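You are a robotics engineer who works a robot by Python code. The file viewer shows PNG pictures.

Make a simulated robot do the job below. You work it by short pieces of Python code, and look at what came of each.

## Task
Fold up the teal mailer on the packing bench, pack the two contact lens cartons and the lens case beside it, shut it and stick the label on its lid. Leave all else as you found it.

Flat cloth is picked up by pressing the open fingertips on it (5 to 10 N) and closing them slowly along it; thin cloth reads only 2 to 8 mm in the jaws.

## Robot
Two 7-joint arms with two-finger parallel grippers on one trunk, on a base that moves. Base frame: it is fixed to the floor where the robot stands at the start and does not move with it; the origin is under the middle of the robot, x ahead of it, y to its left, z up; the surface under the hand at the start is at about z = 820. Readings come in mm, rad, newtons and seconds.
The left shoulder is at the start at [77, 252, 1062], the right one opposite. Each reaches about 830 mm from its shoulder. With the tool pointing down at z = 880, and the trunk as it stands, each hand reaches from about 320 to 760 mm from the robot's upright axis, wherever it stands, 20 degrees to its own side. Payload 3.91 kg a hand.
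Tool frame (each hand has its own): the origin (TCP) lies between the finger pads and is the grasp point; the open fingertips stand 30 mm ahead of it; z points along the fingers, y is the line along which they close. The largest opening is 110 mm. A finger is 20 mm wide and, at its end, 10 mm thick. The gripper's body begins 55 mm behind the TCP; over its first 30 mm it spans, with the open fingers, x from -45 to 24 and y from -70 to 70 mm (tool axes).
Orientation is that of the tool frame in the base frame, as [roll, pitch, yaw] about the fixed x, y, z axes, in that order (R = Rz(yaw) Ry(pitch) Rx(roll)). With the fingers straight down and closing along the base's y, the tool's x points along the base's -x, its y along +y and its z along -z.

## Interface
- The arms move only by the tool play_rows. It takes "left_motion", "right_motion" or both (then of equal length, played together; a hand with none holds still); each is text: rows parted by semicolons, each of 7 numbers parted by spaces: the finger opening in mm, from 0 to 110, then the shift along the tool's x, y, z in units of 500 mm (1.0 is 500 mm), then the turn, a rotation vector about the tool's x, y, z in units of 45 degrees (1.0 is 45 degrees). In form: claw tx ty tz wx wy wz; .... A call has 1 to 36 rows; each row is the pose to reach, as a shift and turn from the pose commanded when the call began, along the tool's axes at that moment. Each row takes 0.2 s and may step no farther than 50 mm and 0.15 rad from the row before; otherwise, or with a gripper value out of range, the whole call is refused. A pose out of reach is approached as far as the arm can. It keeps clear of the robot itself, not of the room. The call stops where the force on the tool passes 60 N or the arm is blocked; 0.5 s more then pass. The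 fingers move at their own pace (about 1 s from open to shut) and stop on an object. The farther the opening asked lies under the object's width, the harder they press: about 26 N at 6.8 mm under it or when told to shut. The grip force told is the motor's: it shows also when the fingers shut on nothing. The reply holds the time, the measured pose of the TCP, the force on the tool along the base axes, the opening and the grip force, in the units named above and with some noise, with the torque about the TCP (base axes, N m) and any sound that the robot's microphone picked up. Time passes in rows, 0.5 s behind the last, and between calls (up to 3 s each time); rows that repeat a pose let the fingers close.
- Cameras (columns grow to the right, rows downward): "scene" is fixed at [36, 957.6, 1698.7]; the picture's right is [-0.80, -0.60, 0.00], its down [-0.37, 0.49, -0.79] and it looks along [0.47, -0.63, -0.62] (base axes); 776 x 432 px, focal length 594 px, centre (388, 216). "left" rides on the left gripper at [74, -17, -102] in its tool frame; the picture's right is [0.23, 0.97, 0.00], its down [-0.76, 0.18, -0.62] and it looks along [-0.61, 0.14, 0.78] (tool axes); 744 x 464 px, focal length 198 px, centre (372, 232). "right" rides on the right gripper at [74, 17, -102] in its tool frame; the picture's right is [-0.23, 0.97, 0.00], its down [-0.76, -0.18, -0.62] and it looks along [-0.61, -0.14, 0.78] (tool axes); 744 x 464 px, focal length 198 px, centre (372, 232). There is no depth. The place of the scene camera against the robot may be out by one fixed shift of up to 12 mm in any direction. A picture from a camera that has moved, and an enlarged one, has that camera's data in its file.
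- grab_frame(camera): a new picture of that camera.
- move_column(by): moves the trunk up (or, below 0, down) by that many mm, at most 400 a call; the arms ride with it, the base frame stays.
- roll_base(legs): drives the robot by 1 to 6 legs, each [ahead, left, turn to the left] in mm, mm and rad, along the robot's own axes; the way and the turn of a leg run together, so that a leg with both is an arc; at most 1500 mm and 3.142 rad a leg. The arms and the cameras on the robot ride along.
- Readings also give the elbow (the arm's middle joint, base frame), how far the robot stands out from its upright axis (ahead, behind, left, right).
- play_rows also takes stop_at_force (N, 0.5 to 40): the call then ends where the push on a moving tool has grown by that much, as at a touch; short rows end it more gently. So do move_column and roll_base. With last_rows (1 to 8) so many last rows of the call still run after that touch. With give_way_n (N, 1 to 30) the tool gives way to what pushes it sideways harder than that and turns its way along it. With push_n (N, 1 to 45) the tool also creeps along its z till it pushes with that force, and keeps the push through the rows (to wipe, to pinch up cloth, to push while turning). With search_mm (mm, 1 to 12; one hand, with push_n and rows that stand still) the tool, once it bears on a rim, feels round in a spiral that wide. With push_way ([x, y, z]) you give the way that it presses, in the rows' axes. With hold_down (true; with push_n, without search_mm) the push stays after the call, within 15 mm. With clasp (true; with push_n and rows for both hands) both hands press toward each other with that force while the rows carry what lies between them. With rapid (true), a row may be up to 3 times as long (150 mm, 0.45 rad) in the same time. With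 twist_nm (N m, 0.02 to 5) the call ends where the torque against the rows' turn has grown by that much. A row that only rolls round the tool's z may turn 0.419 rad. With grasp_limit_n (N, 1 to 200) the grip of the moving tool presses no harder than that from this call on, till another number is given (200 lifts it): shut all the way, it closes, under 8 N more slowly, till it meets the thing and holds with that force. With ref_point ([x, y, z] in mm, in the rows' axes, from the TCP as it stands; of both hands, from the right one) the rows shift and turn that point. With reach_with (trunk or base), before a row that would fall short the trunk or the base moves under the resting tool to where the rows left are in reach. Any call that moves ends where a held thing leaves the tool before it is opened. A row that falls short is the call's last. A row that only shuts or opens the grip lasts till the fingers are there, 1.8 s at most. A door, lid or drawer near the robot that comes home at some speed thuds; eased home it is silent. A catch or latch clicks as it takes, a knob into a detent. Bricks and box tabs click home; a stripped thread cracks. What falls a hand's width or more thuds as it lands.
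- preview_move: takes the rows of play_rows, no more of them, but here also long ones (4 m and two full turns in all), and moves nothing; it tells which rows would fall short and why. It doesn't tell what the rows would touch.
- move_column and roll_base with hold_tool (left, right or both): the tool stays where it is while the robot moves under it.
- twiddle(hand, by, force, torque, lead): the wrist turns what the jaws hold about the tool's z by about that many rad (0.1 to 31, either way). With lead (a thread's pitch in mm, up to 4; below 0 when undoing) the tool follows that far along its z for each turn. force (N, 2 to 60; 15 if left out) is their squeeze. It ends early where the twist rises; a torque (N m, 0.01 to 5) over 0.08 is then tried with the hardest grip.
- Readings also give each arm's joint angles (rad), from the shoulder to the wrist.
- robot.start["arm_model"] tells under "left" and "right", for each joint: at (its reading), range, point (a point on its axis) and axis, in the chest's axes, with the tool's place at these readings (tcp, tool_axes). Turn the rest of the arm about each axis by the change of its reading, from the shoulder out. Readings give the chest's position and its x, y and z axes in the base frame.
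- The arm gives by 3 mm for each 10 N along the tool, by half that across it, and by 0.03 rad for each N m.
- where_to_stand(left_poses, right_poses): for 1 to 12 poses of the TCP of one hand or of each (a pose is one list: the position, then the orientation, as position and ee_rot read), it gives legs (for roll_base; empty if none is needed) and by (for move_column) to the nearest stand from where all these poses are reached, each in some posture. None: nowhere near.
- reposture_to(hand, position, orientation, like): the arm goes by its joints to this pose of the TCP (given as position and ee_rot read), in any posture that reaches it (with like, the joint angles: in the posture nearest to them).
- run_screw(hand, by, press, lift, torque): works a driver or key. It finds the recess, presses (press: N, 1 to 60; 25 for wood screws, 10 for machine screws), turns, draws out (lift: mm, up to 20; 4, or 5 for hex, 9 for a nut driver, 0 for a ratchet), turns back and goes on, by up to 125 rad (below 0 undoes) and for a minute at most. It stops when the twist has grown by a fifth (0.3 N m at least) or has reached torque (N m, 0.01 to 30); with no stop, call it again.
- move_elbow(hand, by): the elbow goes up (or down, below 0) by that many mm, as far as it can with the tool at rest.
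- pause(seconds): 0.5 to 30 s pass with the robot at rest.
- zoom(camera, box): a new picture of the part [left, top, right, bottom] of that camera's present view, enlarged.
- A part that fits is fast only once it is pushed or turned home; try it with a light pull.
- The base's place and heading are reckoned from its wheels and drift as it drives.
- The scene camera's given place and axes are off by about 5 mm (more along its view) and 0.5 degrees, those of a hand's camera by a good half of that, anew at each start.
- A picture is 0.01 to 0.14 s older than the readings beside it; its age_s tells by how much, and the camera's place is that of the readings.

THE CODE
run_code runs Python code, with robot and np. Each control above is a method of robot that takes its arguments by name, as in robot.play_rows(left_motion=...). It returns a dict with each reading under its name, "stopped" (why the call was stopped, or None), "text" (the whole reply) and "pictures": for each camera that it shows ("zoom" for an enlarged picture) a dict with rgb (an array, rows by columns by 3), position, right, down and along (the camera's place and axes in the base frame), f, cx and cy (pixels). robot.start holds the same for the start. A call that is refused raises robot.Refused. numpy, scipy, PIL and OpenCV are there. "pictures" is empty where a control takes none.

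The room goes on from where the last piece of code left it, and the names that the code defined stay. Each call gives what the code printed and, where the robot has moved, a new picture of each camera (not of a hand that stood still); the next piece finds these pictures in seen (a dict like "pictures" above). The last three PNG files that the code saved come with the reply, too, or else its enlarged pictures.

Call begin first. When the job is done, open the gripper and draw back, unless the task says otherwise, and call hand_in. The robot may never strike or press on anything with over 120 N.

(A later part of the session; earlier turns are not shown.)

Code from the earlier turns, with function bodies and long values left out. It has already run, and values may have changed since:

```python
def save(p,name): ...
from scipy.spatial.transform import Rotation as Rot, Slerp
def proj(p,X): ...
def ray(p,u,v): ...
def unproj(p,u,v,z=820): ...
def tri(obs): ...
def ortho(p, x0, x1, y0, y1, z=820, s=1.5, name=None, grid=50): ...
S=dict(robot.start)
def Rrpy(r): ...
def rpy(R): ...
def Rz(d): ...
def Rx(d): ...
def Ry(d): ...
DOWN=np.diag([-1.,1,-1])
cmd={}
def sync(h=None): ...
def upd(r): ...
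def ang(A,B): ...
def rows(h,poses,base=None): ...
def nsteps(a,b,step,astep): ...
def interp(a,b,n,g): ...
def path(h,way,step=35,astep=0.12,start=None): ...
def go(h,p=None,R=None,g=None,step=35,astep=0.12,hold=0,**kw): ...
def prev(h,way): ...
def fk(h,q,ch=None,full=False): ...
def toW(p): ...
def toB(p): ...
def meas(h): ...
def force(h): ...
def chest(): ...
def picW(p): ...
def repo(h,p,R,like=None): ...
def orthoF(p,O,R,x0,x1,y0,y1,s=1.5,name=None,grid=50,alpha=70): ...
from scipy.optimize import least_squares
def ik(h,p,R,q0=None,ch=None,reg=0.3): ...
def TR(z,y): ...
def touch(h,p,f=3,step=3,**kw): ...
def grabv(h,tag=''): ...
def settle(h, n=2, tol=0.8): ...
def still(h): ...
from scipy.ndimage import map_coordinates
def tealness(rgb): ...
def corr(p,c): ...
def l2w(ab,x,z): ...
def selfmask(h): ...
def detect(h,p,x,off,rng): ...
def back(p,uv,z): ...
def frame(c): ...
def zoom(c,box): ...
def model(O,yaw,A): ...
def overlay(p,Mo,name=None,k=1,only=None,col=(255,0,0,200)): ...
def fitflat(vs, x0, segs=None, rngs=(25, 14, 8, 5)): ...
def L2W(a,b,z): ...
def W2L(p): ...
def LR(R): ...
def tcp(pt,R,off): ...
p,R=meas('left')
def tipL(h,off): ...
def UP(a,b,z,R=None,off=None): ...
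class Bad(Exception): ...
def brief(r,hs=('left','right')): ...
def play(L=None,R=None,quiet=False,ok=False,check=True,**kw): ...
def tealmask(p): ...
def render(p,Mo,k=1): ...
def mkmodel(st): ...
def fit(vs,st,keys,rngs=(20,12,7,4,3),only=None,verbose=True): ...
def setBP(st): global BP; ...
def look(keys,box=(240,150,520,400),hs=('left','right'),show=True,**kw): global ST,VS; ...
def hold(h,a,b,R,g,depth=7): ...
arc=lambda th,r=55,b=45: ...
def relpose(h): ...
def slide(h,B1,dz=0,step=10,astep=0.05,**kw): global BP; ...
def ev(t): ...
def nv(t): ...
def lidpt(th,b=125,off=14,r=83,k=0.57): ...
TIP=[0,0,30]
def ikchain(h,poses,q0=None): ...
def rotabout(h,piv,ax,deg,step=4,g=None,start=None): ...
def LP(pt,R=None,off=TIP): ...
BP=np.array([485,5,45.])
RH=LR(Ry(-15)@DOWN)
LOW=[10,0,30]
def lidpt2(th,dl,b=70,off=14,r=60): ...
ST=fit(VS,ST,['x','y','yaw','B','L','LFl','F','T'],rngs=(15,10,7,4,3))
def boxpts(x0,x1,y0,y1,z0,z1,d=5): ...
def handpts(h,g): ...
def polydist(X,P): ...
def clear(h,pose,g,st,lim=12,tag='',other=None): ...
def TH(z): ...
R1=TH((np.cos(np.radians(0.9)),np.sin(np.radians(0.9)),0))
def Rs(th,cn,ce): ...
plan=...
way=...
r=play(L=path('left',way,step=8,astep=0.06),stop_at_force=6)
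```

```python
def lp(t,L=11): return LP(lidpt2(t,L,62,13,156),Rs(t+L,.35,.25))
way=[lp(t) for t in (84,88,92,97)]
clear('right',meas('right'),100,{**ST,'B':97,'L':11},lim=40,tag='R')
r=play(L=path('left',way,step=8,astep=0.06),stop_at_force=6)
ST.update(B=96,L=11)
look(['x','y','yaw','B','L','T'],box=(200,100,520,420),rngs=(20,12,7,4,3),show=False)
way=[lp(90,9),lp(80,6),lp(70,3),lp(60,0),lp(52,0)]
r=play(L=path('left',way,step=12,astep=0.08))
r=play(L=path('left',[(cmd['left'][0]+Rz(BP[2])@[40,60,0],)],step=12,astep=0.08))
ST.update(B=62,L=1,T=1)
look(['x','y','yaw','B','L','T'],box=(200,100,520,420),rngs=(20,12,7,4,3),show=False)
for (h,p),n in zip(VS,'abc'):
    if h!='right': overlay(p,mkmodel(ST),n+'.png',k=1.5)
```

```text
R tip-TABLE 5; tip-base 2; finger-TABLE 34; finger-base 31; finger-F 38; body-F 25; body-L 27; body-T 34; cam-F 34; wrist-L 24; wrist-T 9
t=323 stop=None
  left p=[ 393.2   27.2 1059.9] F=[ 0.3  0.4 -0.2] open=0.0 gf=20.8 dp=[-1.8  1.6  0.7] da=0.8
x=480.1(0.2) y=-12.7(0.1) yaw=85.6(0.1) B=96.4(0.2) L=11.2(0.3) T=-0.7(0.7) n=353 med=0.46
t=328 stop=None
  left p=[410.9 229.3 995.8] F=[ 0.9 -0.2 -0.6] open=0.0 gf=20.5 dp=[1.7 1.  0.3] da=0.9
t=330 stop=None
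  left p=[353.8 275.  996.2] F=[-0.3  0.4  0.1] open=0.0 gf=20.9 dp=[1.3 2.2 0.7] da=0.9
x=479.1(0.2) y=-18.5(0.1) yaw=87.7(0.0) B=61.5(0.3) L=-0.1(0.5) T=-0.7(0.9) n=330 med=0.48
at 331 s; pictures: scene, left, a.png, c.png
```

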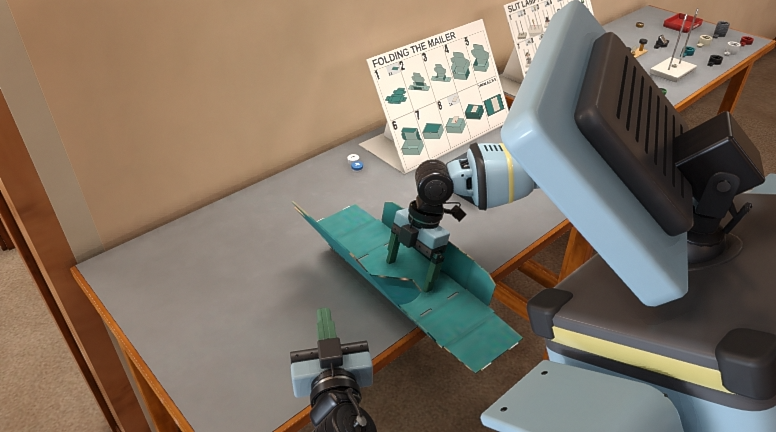

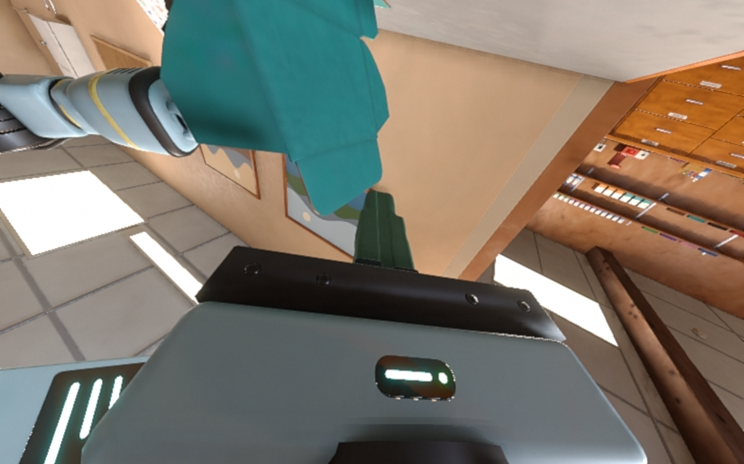

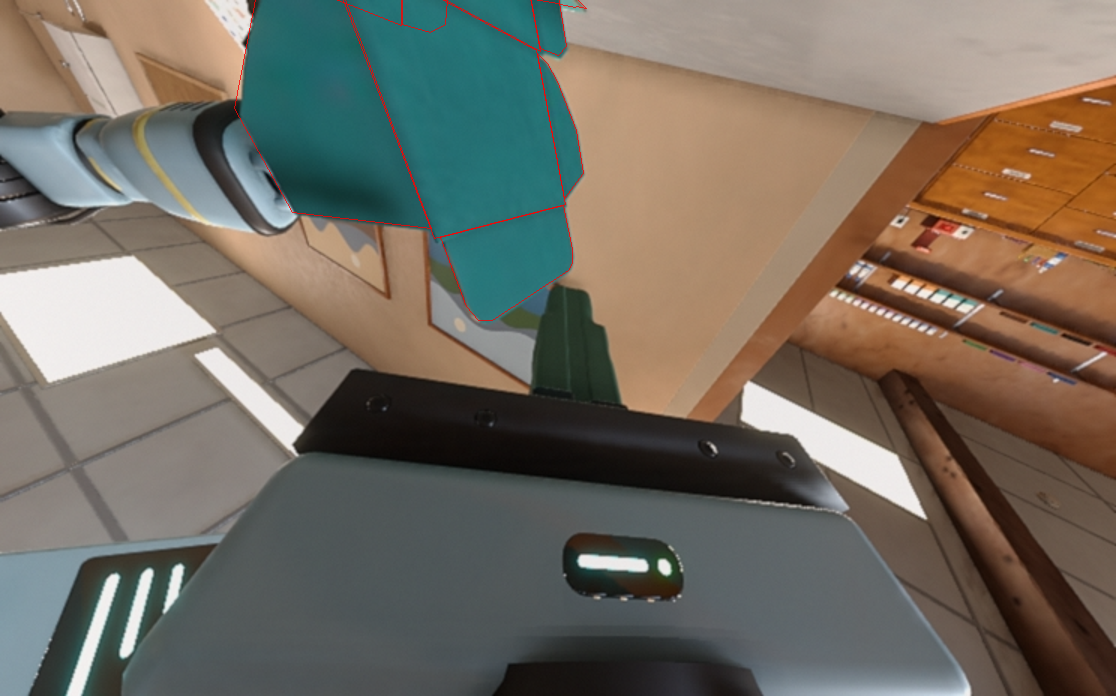

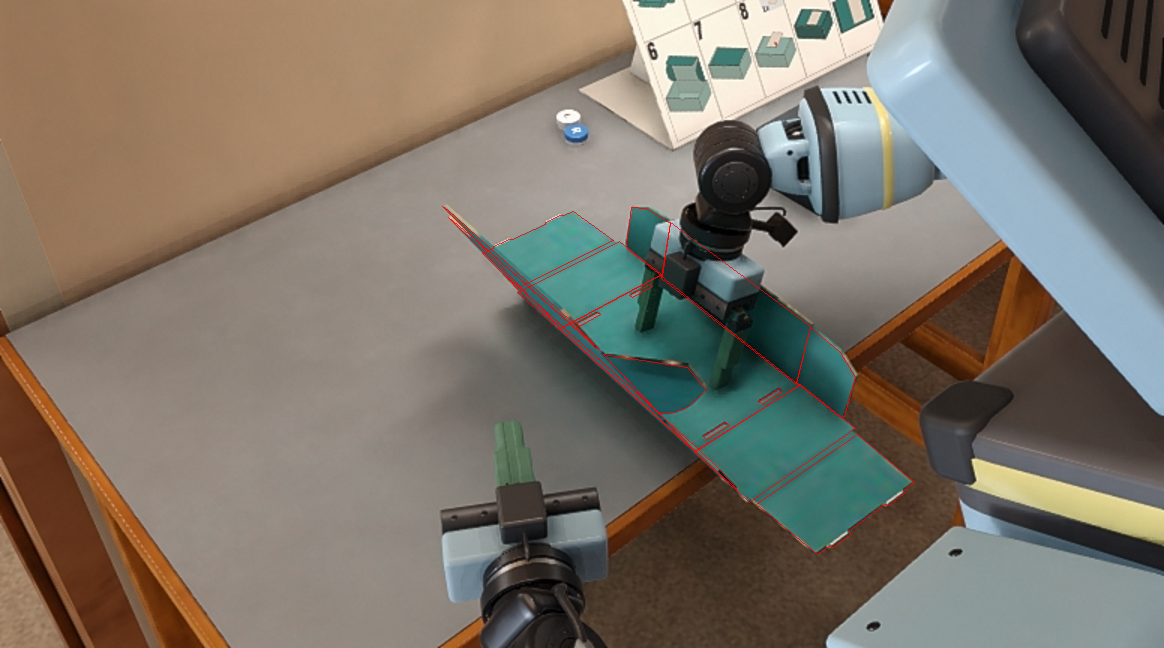

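```python
print(force('right'))
go('right',cmd['right'][0]+[0,0,18],step=4,quiet=True); go('right',cmd['right'][0]+[0,0,85],g=0,step=15,quiet=True)
EL=30
RF=LR(TH((np.cos(np.radians(EL)),0,-np.sin(np.radians(EL))))); RK=LR(TH((-np.cos(np.radians(EL)),0,-np.sin(np.radians(EL)))))
play(R=path('right',[LP((-130,0,950),LR(Ry(-35)@DOWN)),LP((-120,0,885),RF)]))
look(['x','y','yaw','B','L','F'],box=(200,100,520,420),rngs=(12,7,4,3),show=False)
def wallpose(side,th,R,r=52,b=0,gap=0):
    # side -1 front, +1 back: fingertip end against the wall's outer face
    e=ev(th)*[side,1,1]; n=nv(th)*[side,1,1]
    c=np.array([69.5*side,b,822.3])+r*e-(2.6+gap)*n
    Rl=Rz(-BP[2])@R; cs=[np.array([s,0,30.]) for s in (-9,9)]
    k=max((Rl@(q-np.array(TIP)))@n for q in cs)
    return LP(c-n*k,R)
RF=LR(TH((np.cos(np.radians(EL)),0,-np.sin(np.radians(EL))))); RK=LR(TH((-np.cos(np.radians(EL)),0,-np.sin(np.radians(EL)))))
sched=[(82,61),(100,72),(112,85),(119,95),(122,108),(125,122)]
for f,b in sched:
    st={**ST,'F':f,'B':b,'L':0 if b<90 else 4}
    clear('left',wallpose(1,b,RK),0,st,lim=15,tag='L %d'%b); clear('right',wallpose(-1,f,RF),0,st,lim=15,tag='  R %d'%f)
ikchain('left',[LP((220,60,900),RK),wallpose(1,61,RK),wallpose(1,122,RK)])
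```

```text
[-0.2 -0.5  0.5]
t=336 stop=None
  right p=[ 475.9 -163.4  908.2] F=[-1.   0.1 -1.1] open=0.1 gf=18.3 dp=[2.5 1.  8.2] da=0.7
x=479.6(0.2) y=-18.9(0.2) yaw=87.7(0.0) B=61.2(0.3) L=0.2(0.4) F=79.9(0.3) n=425 med=0.47
L 61 tip-B 3; tip-L 11; body-L 15
  R 82 tip-F 3
L 72 tip-B 3; tip-L 12
  R 100 tip-F 4
L 85 tip-B 3; tip-L 13
  R 112 tip-F 4
L 95 tip-B 4; tip-L 13
  R 119 tip-F 4
L 108 tip-B 4; tip-L 13
  R 122 tip-F 4
L 122 tip-B 4; tip-L 13
  R 125 tip-F 4
[1.71, 0.9, -1.46, 1.41, -0.68, 1.08, 1.66] err 0.0 elbow [ 158.8  515.9 1068.4] wrist [ 436.1  393.7 1010. ]
[1.7, 0.53, -1.48, 1.11, -0.72, 1.0, 1.66] err 0.0 elbow [ 225.9  416.5 1042. ] wrist [491.4 275.2 972.8]
[1.72, 0.43, -1.51, 1.11, -0.74, 0.91, 1.74] err 0.0 elbow [ 239.8  385.7 1043.3] wrist [489.1 215.9 978. ]
at 336 s; pictures: scene, right, 386_zoom.png
```

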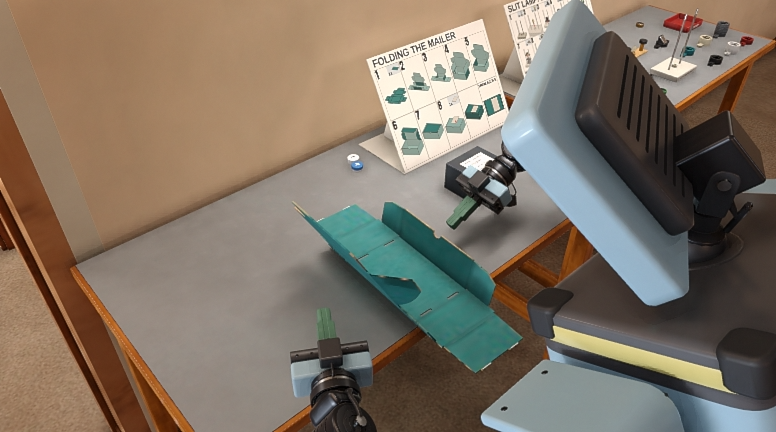

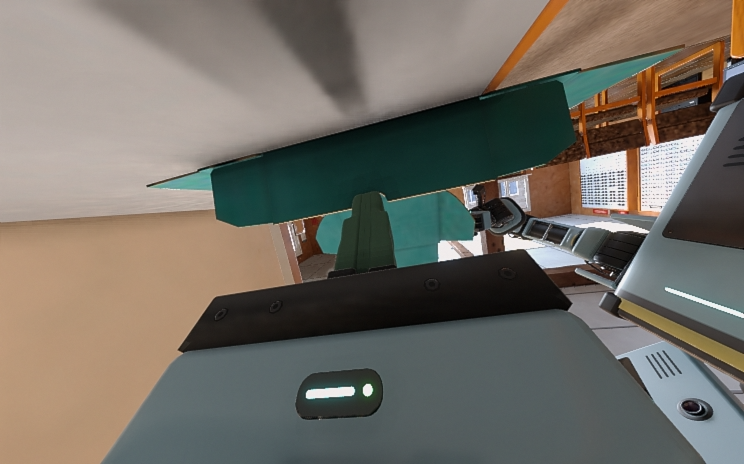

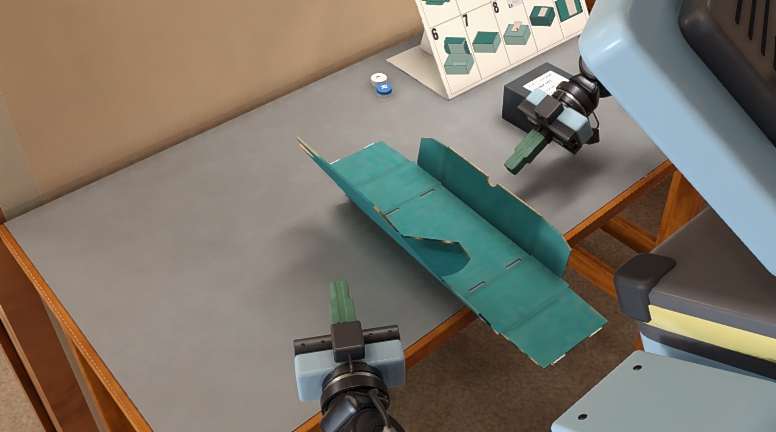

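```python
_play1=play
def play(L=None,R=None,**kw):
    try:
        r=_play1(L=L,R=R,**kw)
    finally:
        if S.get('stopped'):
            if not L: sync('left')
            if not R: sync('right')
    return r
settle('right')
play(L=path('left',[LP((230,90,920),LR(TH((-0.6,-0.6,-0.5)))),LP((200,20,890),RK),wallpose(1,61,RK,gap=12)],step=20,astep=0.1),R=path('right',[wallpose(-1,80,RF,gap=12)],step=10))
settle('left'); settle('right')
def squeeze(s0,s1,n,**kw):
    PL=[];PR=[]
    for t in np.linspace(0,1,n+1)[1:]:
        f=s0[0]+(s1[0]-s0[0])*t; b=s0[1]+(s1[1]-s0[1])*t
        PL.append((*wallpose(1,b,RK),0)); PR.append((*wallpose(-1,f,RF),0))
    return PL,PR
def sq(ss,n=4,**kw):
    PL=[];PR=[]
    for a,b in zip(ss[:-1],ss[1:]):
        l,r=squeeze(a,b,n); PL+=l;PR+=r
    return play(L=PL+[PL[-1]]*3,R=PR+[PR[-1]]*3,**kw)
B_=BP.copy()
sq([(68,49),(82,61),(100,72),(112,85)],stop_at_force=10)
ST.update(F=112,B=85)
look(['x','y','yaw','B','L','F'],box=(200,100,520,420),rngs=(20,12,7,4,3),show=True); BP=B_
```

```text
t=342 stop=None
  left p=[483.4 122.3 871.6] F=[-0.2  0.2 -0.8] open=0.0 gf=20.6 dp=[-1.8  1.  -0.4] da=0.8
  right p=[ 473.9 -142.4  884.1] F=[ 0.4 -0.5  0.9] open=0.1 gf=18.5 dp=[-0.7  1.  -0.9] da=0.3
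t=347 stop=None
  left p=[484.6  90.  888.4] F=[ 0.2  1.7 -0.8] open=0.0 gf=20.9 dp=[ 0.7  1.2 -0. ] da=0.2
  right p=[476.7 -97.8 886. ] F=[-1.2 -1.8  1.2] open=0.1 gf=18.3 dp=[ 0.3  0.5 -1. ] da=0.6
x=479.8(0.2) y=-16.4(0.2) yaw=87.6(0.1) B=84.5(0.4) L=1.9(0.6) F=107.1(0.4) n=457 med=0.74
at 348 s; pictures: scene, right, left, a.png, b.png, c.png
```

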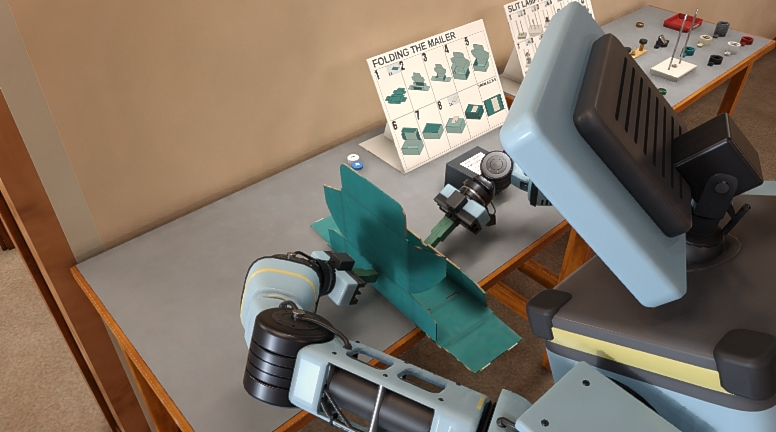

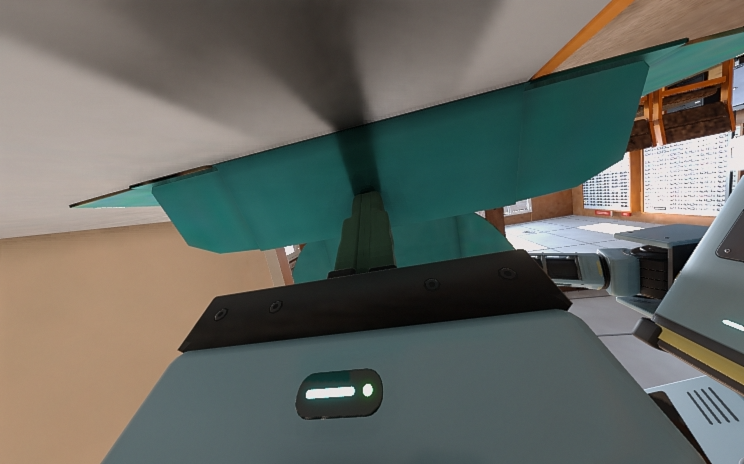

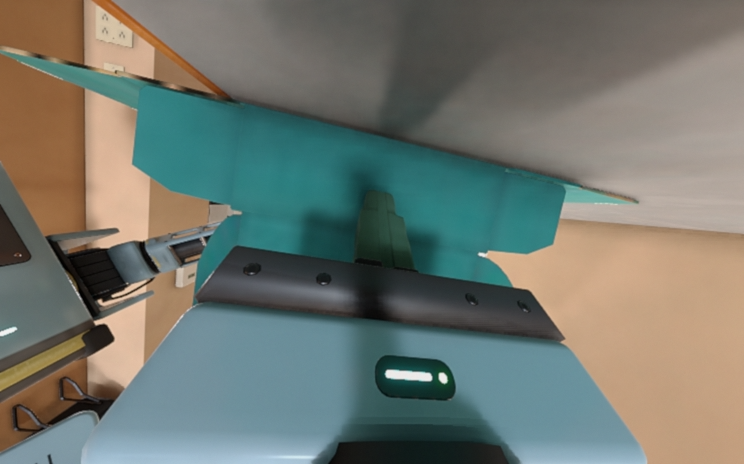

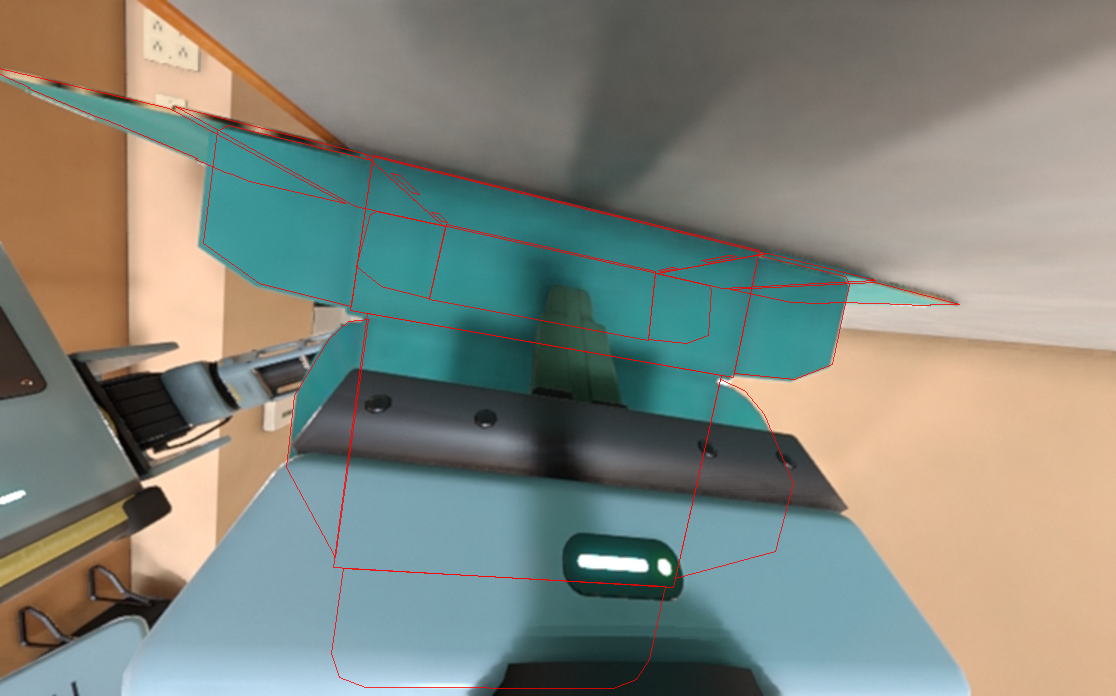

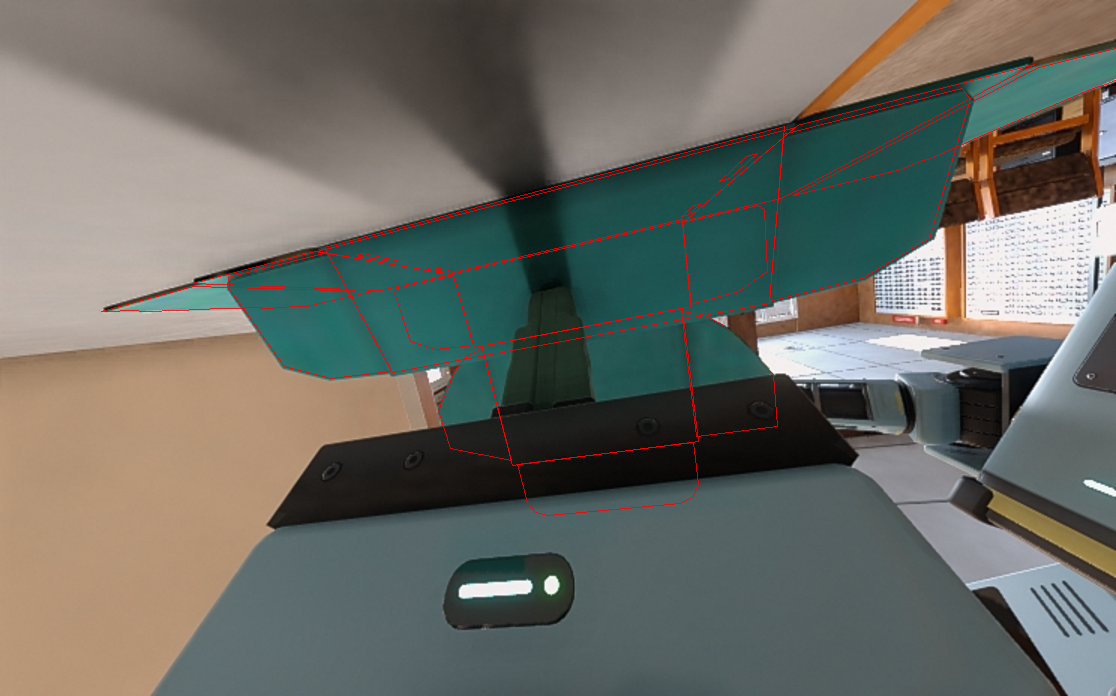

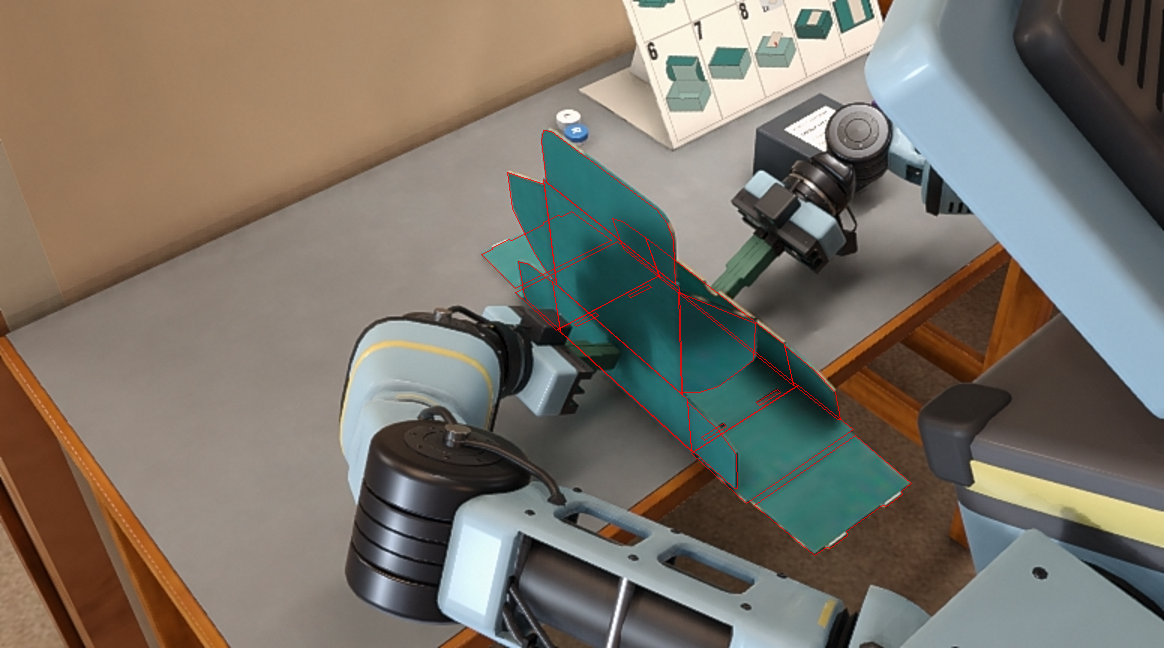

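```python
import inspect
TH_=2.6
def model(O,yaw,A):
    g=lambda k:A.get(k,0)
    R0=Rz(yaw); out={}; pv=A.get('pv',1.3)
    def T(par,pt,ax,a):
        Rp,tp=par; Rl=Rot.from_rotvec(np.array(ax,float)*np.radians(a)).as_matrix(); pt=np.array([*pt,-pv])
        return Rp@Rl, tp+Rp@(pt-Rl@pt)
    def add(n,t,poly): out[n]=np.c_[np.array(poly,float),np.zeros(len(poly))]@t[0].T+t[1]; out['T'+n+'_']=t
    base=(R0,np.array([O[0],O[1],822.7]))
    add('base',base,[(-69.5,108),(69.5,108),(69.5,-108),(-69.5,-108)])
    fr=T(base,(-69.5,0),(0,1,0),g('F')); add('F',fr,[(-69.5,104.7),(-143,104.7),(-143,-104.7),(-69.5,-104.7)])
    bk=T(base,(69.5,0),(0,-1,0),g('B')); add('B',bk,[(69.5,104.7),(144,104.7),(144,-104.7),(69.5,-104.7)])
    lid=T(bk,(144.5,0),(0,-1,0),g('L')); add('L',lid,[(144.5,97),(279,97),(279,-97),(144.5,-97)])
    tk=T(lid,(279,0),(0,-1,0),g('T')); add('T',tk,[(279,92),(328,92),(342,86),(348,72),(348,-72),(342,-86),(328,-92),(279,-92)])
    for s,n in ((1,'l'),(-1,'r')):
        m=lambda P:[(a,b*s) for a,b in P]
        add('FE'+n,T(fr,(0,104.7*s),(s,0,0),g('FE'+n)),m([(-72,104.7),(-72,165),(-76,169),(-126,169),(-139,145),(-142,104.7)]))
        add('BE'+n,T(bk,(0,104.7*s),(s,0,0),g('BE'+n)),m([(72,104.7),(72,165),(76,169),(126,169),(139,145),(142,104.7)]))
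        add('LF'+n,T(lid,(0,97*s),(s,0,0),g('LF'+n)),m([(147,97),(151,114),(163,131),(204,162.5),(250,162.5),(273,97)]))
        so=T(base,(0,108*s),(s,0,0),g('S'+n)); add('S'+n,so,m([(-70.5,108),(-70.5,183.5),(70.5,183.5),(70.5,108)]))
        sp=T(so,(0,183.5*s),(s,0,0),g('I'+n)/2+g('J'+n)); si=T(sp,(0,189.5*s),(s,0,0),g('I'+n)/2-g('J'+n))
        add('I'+n,si,m([(-66.5,189.5),(-63.5,262.5),(-49,262.5),(-47,265.5),(-25,265.5),(-23,262.5),(23,262.5),(25,265.5),(47,265.5),(49,262.5),(63.5,262.5),(66.5,189.5)]))
        for t,q in ((1,'1'),(-1,'2')): add('slot'+n+q,base,m([(22*t,99),(50.5*t,99),(50.5*t,103.8),(22*t,103.8)]))
    return out
def faces(Mo,p):
    o=dict(Mo)
    for n,P in Mo.items():
        if isinstance(P,tuple): continue
        nn=Mo['T'+n+'_'][0][:,2]
        if (p['position']-P[0])@nn<0: o[n]=P-TH_*nn
    return o
_ov=overlay
def overlay(p,Mo,*a,**k): return _ov(p,faces(Mo,p),*a,**k)
def fit(vs,st,keys,rngs=(20,12,7,4,3),only=None,verbose=True,prior=0.15):
    st=dict(st); Ts=[tealness(p['rgb']) for h,p in vs]
    for rng in rngs:
        Mo0=mkmodel(st); obs=[]
        for vi,(h,p) in enumerate(vs):
            Mo=faces(Mo0,p)
            M=render(p,Mo); T=Ts[vi]; H,W=M.shape; sm=selfmask(h) if p['f']<200 else None; rgb=np.asarray(p['rgb'],float)
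            for n,P in Mo.items():
                if isinstance(P,tuple) or n.startswith('slot') or (only and n not in only): continue
                for i in range(len(P)):
                    A,B=P[i],P[(i+1)%len(P)]; L=np.linalg.norm(B-A)
                    if L<12: continue
                    (ua,ub),zz=proj(p,[A,B])
                    if zz.min()<5: continue
                    d=(ub-ua)/(np.linalg.norm(ub-ua)+1e-9); nn=np.array([-d[1],d[0]])
                    for t in np.linspace(4/L,1-4/L,int(L/7)+1):
                        u,z=proj(p,A+(B-A)*t); sc_=p['f']/z; rp=max(2.5,rng*sc_)
                        if not(rp+3<u[0]<W-rp-3 and rp+3<u[1]<H-rp-3): continue
                        e=max(2.2,min(3*sc_,rp)); i1=M[int(u[1]+e*nn[1]),int(u[0]+e*nn[0])]; i2=M[int(u[1]-e*nn[1]),int(u[0]-e*nn[0])]
                        if i1==i2: continue
                        no=nn if i2 else -nn; ts=np.linspace(-rp,rp,41); q=u+ts[:,None]*no
                        if sm is not None and sm[q[:,1].astype(int),q[:,0].astype(int)].any(): continue
                        v=map_coordinates(T,[q[:,1]-.5,q[:,0]-.5],order=1)
                        if v[:4].mean()<0.3 or v[-4:].mean()>0.03 or rgb[int(q[-1,1]),int(q[-1,0])].sum()<150: continue
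                        thr=min(0.25,(v[:4].mean()+v[-4:].mean())/2); j=np.argmax(v<thr); w=(v[j-1]-thr)/(v[j-1]-v[j]+1e-9)
                        obs.append((vi,n,i,t,q[j-1]+(q[j]-q[j-1])*w,no,sc_))
        x0=np.array([st.get(k,1.3 if k=='pv' else 0) for k in keys],float)
        def res(xx):
            s=dict(st); s.update(zip(keys,xx)); Mo0=mkmodel(s); o=np.zeros(len(obs))
            for vi,(h,p) in enumerate(vs):
                ii=[k for k,ob in enumerate(obs) if ob[0]==vi]
                if not ii: continue
                Mo=faces(Mo0,p)
                X=np.array([Mo[obs[k][1]][obs[k][2]]*(1-obs[k][3])+Mo[obs[k][1]][(obs[k][2]+1)%len(Mo[obs[k][1]])]*obs[k][3] for k in ii])
                u,z=proj(p,X); o[ii]=((u-np.array([obs[k][4] for k in ii]))*np.array([obs[k][5] for k in ii])).sum(1)/np.array([obs[k][6] for k in ii])
            return np.r_[o,(xx-x0)*prior]
        s=least_squares(res,x0,loss='cauchy',f_scale=max(1,rng/4)); st.update(zip(keys,map(float,s.x)))
    if verbose:
        cov=np.sqrt(np.diag(np.linalg.inv(s.jac.T@s.jac+1e-9*np.eye(len(keys)))))
        print(' '.join('%s=%.1f(%.1f)'%(k,st[k],c) for k,c in zip(keys,cov)),'n=%d med=%.2f'%(len(obs),np.median(np.abs(s.fun[:len(obs)]))))
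    return st
fit(VS,ST,['x','y','yaw','B','L','F','pv'],rngs=(7,4,3))
sq([(112,85),(120,95),(124,108),(128,121)],stop_at_force=10)
ST.update(F=124,B=121,L=4)
look(['x','y','yaw','B','L','F'],box=(200,100,520,420),rngs=(20,12,7,4,3),show=False); BP=B_
overlay(VS[2][1],mkmodel(ST),'a.png',k=1.5)
sq([(128,121),(100,95),(72,70)])
ST.update(F=88,B=88,L=0)
look(['x','y','yaw','B','L','F'],box=(200,100,520,420),rngs=(20,12,7,4,3),show=False); BP=B_
overlay(VS[2][1],mkmodel(ST),'b.png',k=1.5)
fit(VS,ST,['x','y','yaw','B','L','F','pv'],rngs=(7,4,3));
```

```text
x=479.7(0.2) y=-17.0(0.2) yaw=87.7(0.1) B=86.9(0.4) L=-0.9(0.6) F=108.9(0.4) pv=0.9(0.2) n=459 med=0.67
t=351 stop=None
  left p=[484.1  54.  882. ] F=[-0.5  3.8 -0.1] open=0.0 gf=20.3 dp=[ 1.7  1.8 -1.3] da=0.1
  right p=[476.6 -87.4 882.4] F=[ 0.8 -3.5  0.1] open=0.1 gf=18.7 dp=[-0.4 -2.1  1.8] da=0.5
x=480.5(0.2) y=-20.4(0.2) yaw=87.2(0.1) B=115.8(0.4) L=6.5(0.7) F=122.5(0.3) n=410 med=0.71
t=354 stop=None
  left p=[485.5 104.6 881.8] F=[-0.8  0.   0.6] open=0.0 gf=20.4 dp=[ 1.   1.4 -1.1] da=0.3
  right p=[ 474.7 -139.4  884.1] F=[0.2 0.4 0. ] open=0.1 gf=18.5 dp=[-0.2 -0.2  0.2] da=0.6
x=479.2(0.2) y=-17.9(0.2) yaw=87.5(0.1) B=82.4(0.5) L=1.0(0.7) F=91.3(0.2) n=453 med=0.52
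x=479.2(0.2) y=-17.9(0.2) yaw=87.5(0.1) B=82.8(0.5) L=0.5(0.8) F=91.7(0.3) pv=1.0(0.1) n=451 med=0.50
at 354 s; pictures: scene, right, left, a.png, b.png
```

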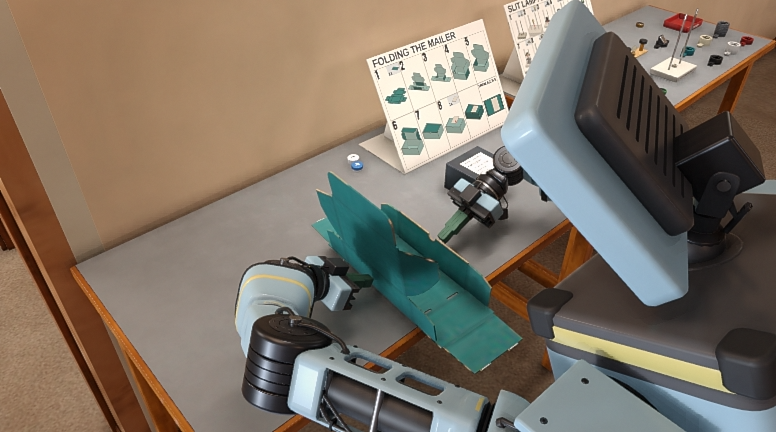

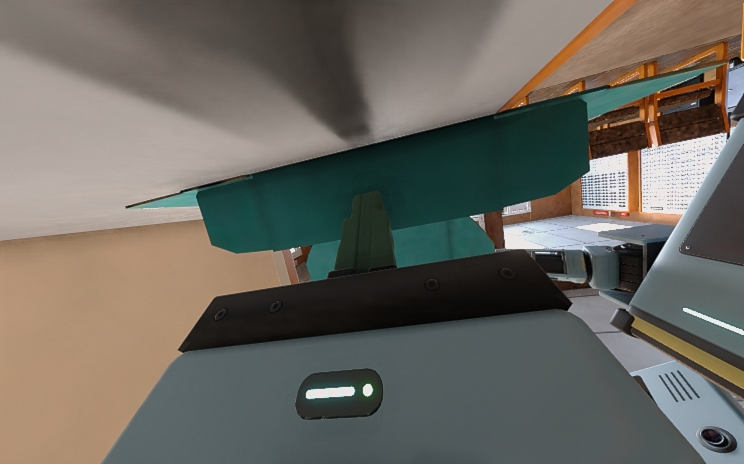

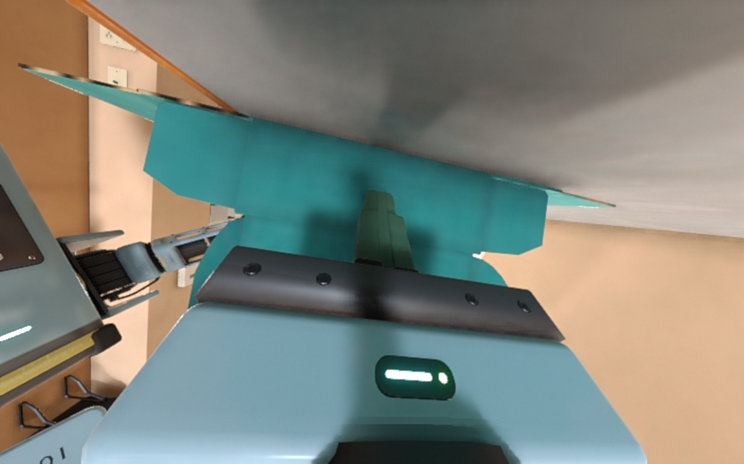

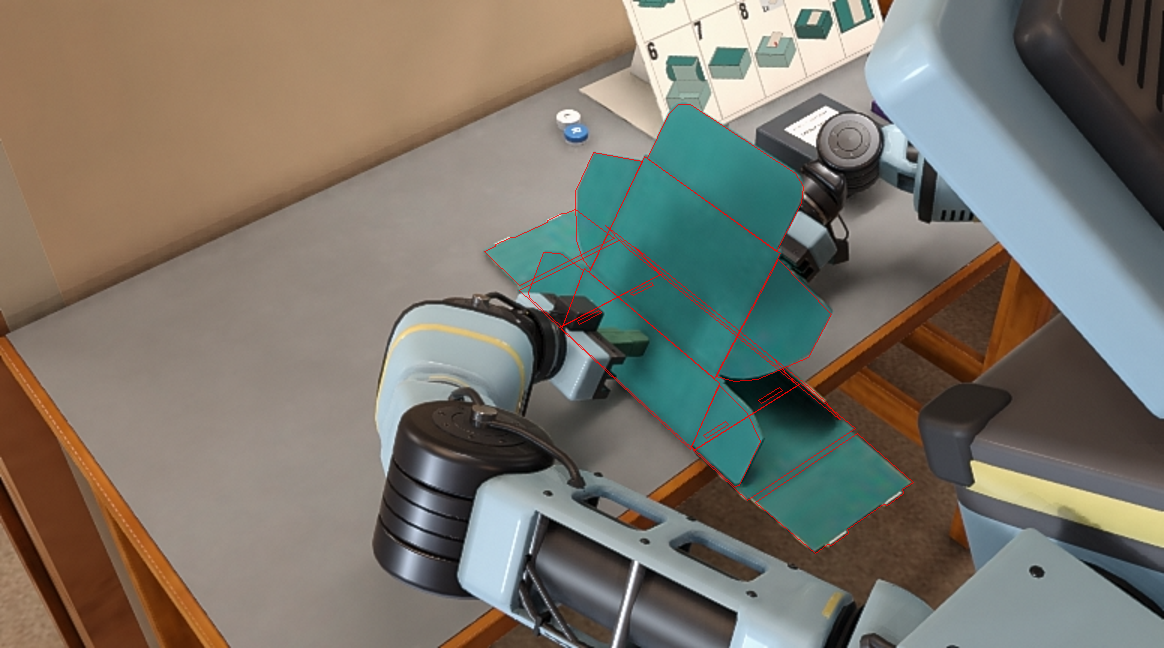

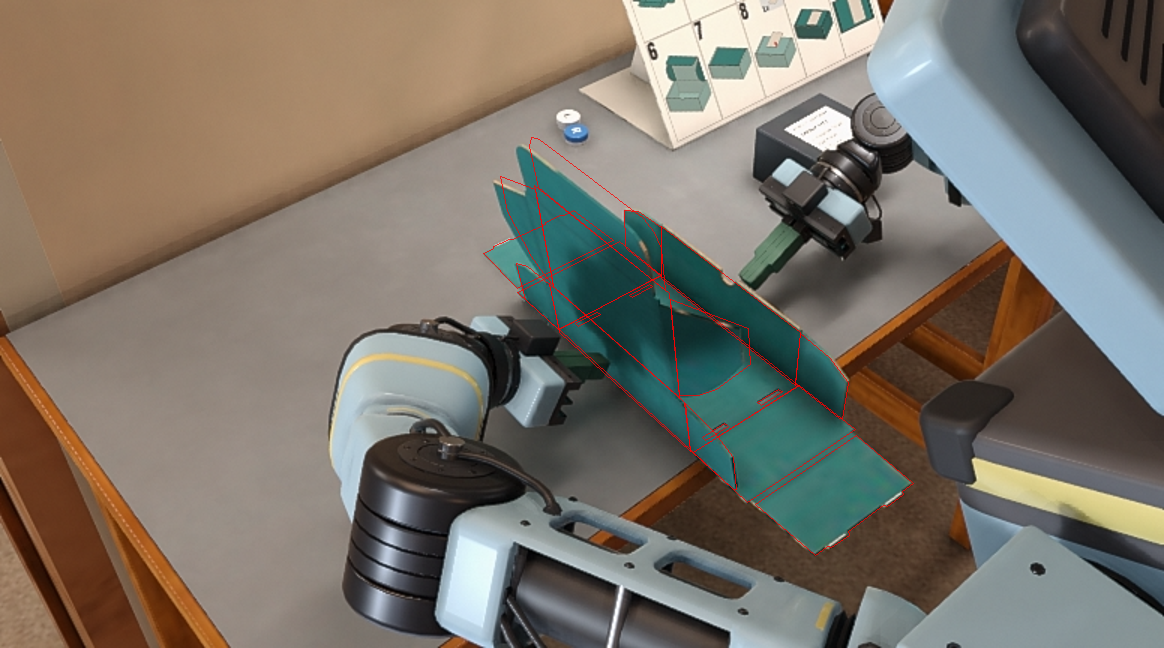

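```python
ST['pv']=1.0
sq([(72,70),(100,92),(119,110),(123,122),(124,132)],stop_at_force=10)
ST.update(F=120,B=125,L=7)
look(['x','y','yaw','B','L','F'],box=(200,100,520,420),rngs=(20,12,7,4,3),show=False); BP=B_
sq([(124,132),(100,104),(74,76)],n=6)
ST.update(F=91,B=89,L=0); upd(robot.pause(seconds=3))
look(['x','y','yaw','B','L','F'],box=(200,100,520,420),rngs=(20,12,7,4,3),show=True); BP=B_
```

```text
t=359 stop=None
  left p=[483.6  46.8 877.9] F=[0.7 4.  2.6] open=0.0 gf=20.5 dp=[ 1.5  1.7 -1. ] da=0.3
  right p=[477.9 -88.7 882.4] F=[ 0.6 -4.1 -0.4] open=0.1 gf=17.9 dp=[ 1.  -0.8  0.2] da=0.5
x=479.6(0.2) y=-19.9(0.2) yaw=87.3(0.1) B=129.0(0.3) L=-1.6(0.5) F=121.9(0.4) n=425 med=0.76
t=362 stop=None
  left p=[485.1  98.9 884.8] F=[0.3 0.3 0.9] open=0.0 gf=20.8 dp=[ 0.8  1.3 -0.8] da=0.3
  right p=[ 473.6 -137.2  885.1] F=[ 0.6 -0.4  1.2] open=0.1 gf=18.5 dp=[-1.3  0.1  0.3] da=0.6
x=479.2(0.2) y=-20.9(0.2) yaw=87.8(0.1) B=94.8(0.4) L=-2.8(0.5) F=94.0(0.3) n=489 med=0.57
at 366 s; pictures: scene, left, a.png, b.png, c.png
```

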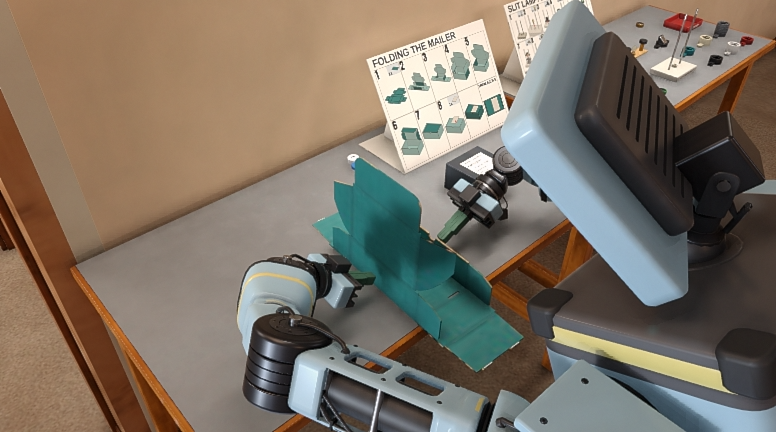

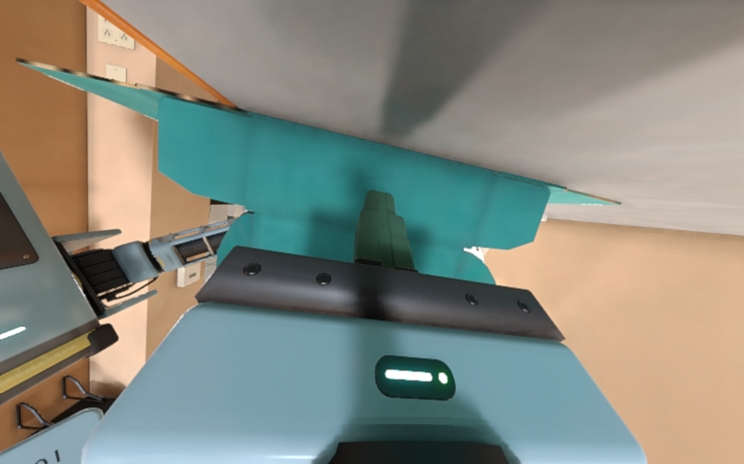

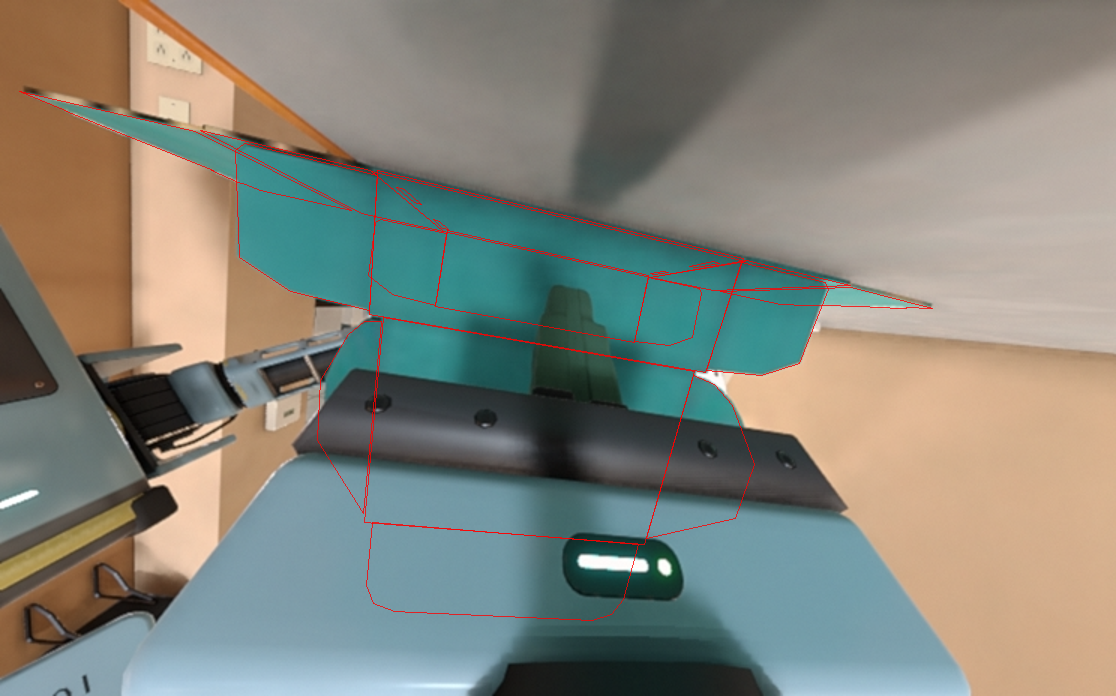

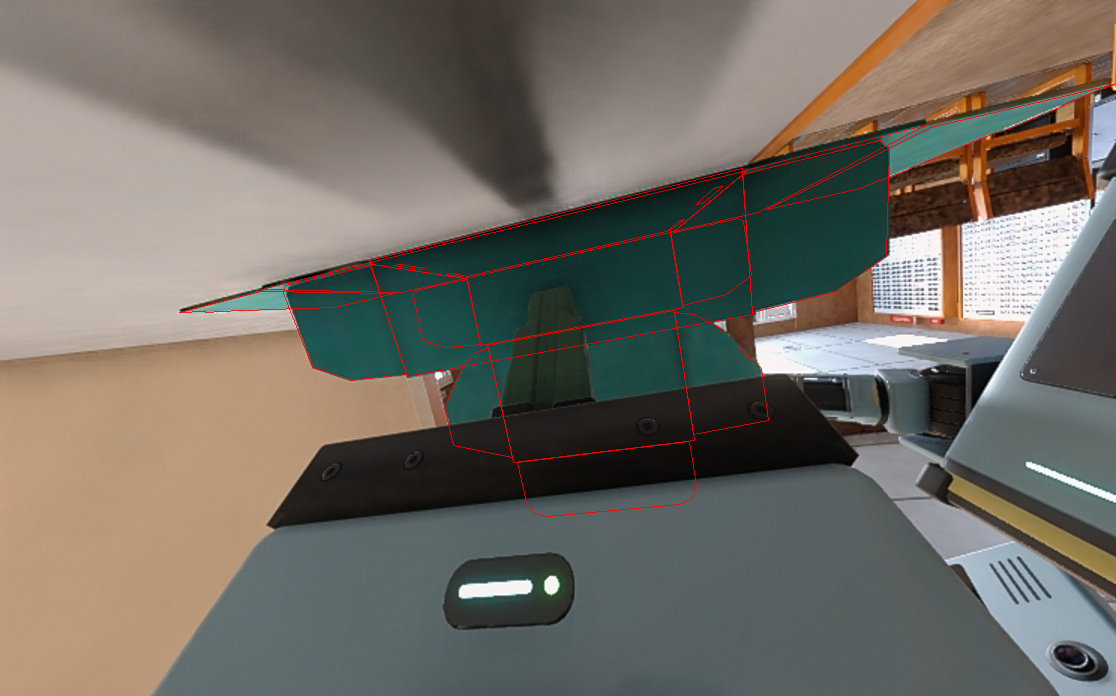

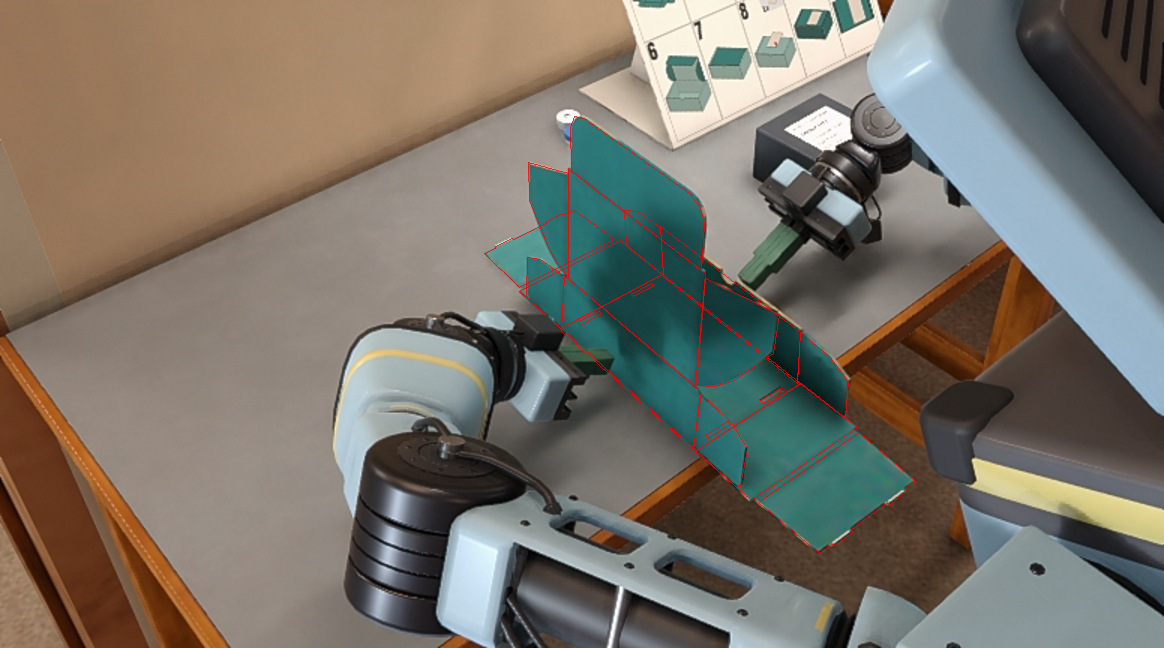

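```python
setBP(ST)
play(L=path('left',[LP((170,40,900),RK),LP((190,200,960),LR(TH((-0.6,-0.7,-0.4))))],step=20),R=path('right',[LP((-130,0,950),LR(Ry(-35)@DOWN))],step=20))
RH=LR(Ry(-15)@DOWN); LOW=[10,0,30]
go('right',tcp(L2W(-25,0,925),RH,LOW),RH,100,quiet=True,step=20)
look(['x','y','yaw','B','L','F','LFl'],box=(200,100,520,420),rngs=(10,7,4,3),show=False)
RH=LR(Ry(-15)@DOWN)
go('right',tcp(L2W(-25,0,835),RH,LOW),RH,quiet=True,step=20); settle('right')
go('right',tcp(L2W(-25,0,814),RH,LOW),step=4,hold=2)
def onpanel(st,name,ab,zdir,ydir,h=-1.3):
    # pose of a tool fixed to a panel; ab, zdir, ydir in the flat blank's axes
    Q,t=mkmodel(st)['T'+name+'_']; return Q@np.array([*ab,h])+t,Q@TR(zdir,ydir)
def flap_pose(st,d=137): return onpanel(st,'LFl',(225,d),(0,-1,0),(0,0,1))
p,R=flap_pose(ST); print(np.round(R,2))
if R[2,0]>0: 
    def flap_pose(st,d=137): return onpanel(st,'LFl',(225,d),(0,-1,0),(0,0,-1))
st2={**ST,'B':73,'L':-28,'LFl':-25}
for s,d in ((ST,215),(ST,137),(st2,137)): clear('left',flap_pose(s,d),30,s,lim=20,other=(*meas('right'),100))
ikchain('left',[flap_pose(ST,215),flap_pose(ST),flap_pose(st2)])
overlay(VS[0][1],mkmodel(ST),'a.png',k=1.5);overlay(VS[2][1],mkmodel(ST),'b.png',k=1.5)
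```

```text
PREVIEW: left hand would fall short: row 14, 15 (row 14: joint 4 at its end (1 is at the shoulder); short by 4.0 mm and 0.017 rad; the last pose is in reach with the trunk moved by 50.0 mm; with reach_with the robot looks for a place from which the rows are in reach)
Traceback (most recent call last):
  File "code48", line 3, in <module>
    play(L=path('left',[LP((170,40,900),RK),LP((190,200,960),LR(TH((-0.6,-0.7,-0.4))))],step=20),R=path('right',[LP((-130,0,950),LR(Ry(-35)@DOWN))],step=20))
    ~~~~^^^^^^^^^^^^^^^^^^^^^^^^^^^^^^^^^^^^^^^^^^^^^^^^^^^^^^^^^^^^^^^^^^^^^^^^^^^^^^^^^^^^^^^^^^^^^^^^^^^^^^^^^^^^^^^^^^^^^^^^^^^^^^^^^^^^^^^^^^^^^^^^^^^^^
  File "code45", line 5, in play
    r=_play1(L=L,R=R,**kw)
  File "code24", line 10, in play
    if 'every row is in reach' not in t: print('PREVIEW:',t); raise Bad('preview')
                                                              ^^^^^^^^^^^^^^^^^^^^
Bad: preview
at 366 s; pictures: scene
```

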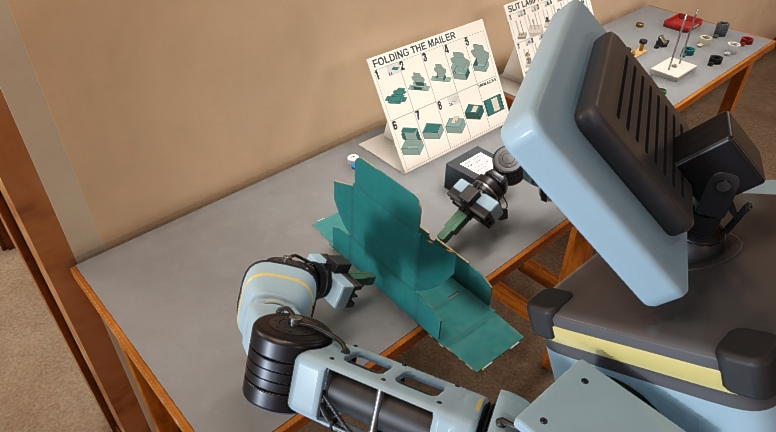

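```python
setBP(ST)
play(L=path('left',[LP((170,40,900),RK),LP((300,80,960),LR(TH((-0.5,-0.6,-0.6))))],step=20),R=path('right',[LP((-130,-20,940),LR(Ry(-35)@DOWN))],step=20))
RR=LR(Rz(90)@DOWN)
go('right',L2W(-69,-40,950),RR,36,quiet=True,step=20); 
look(['x','y','yaw','B','L','F','LFl'],box=(200,100,520,420),rngs=(10,7,4,3),show=True)
```

```text
t=372 stop=None
  left p=[392.3 298.3 978. ] F=[-0.2  0.3 -1.2] open=0.0 gf=20.1 dp=[-0.9  0.4 -0.3] da=0.4
  right p=[ 493.5 -170.8  965.4] F=[-1.3  1.   1.1] open=0.1 gf=18.2 dp=[-0.1 -2.   0.8] da=0.8
x=480.1(0.2) y=-21.1(0.1) yaw=87.8(0.0) B=94.6(0.3) L=-2.3(0.5) F=93.5(0.3) LFl=42.4(0.5) n=505 med=0.65
at 375 s; pictures: scene, right, left, a.png, b.png, c.png
```

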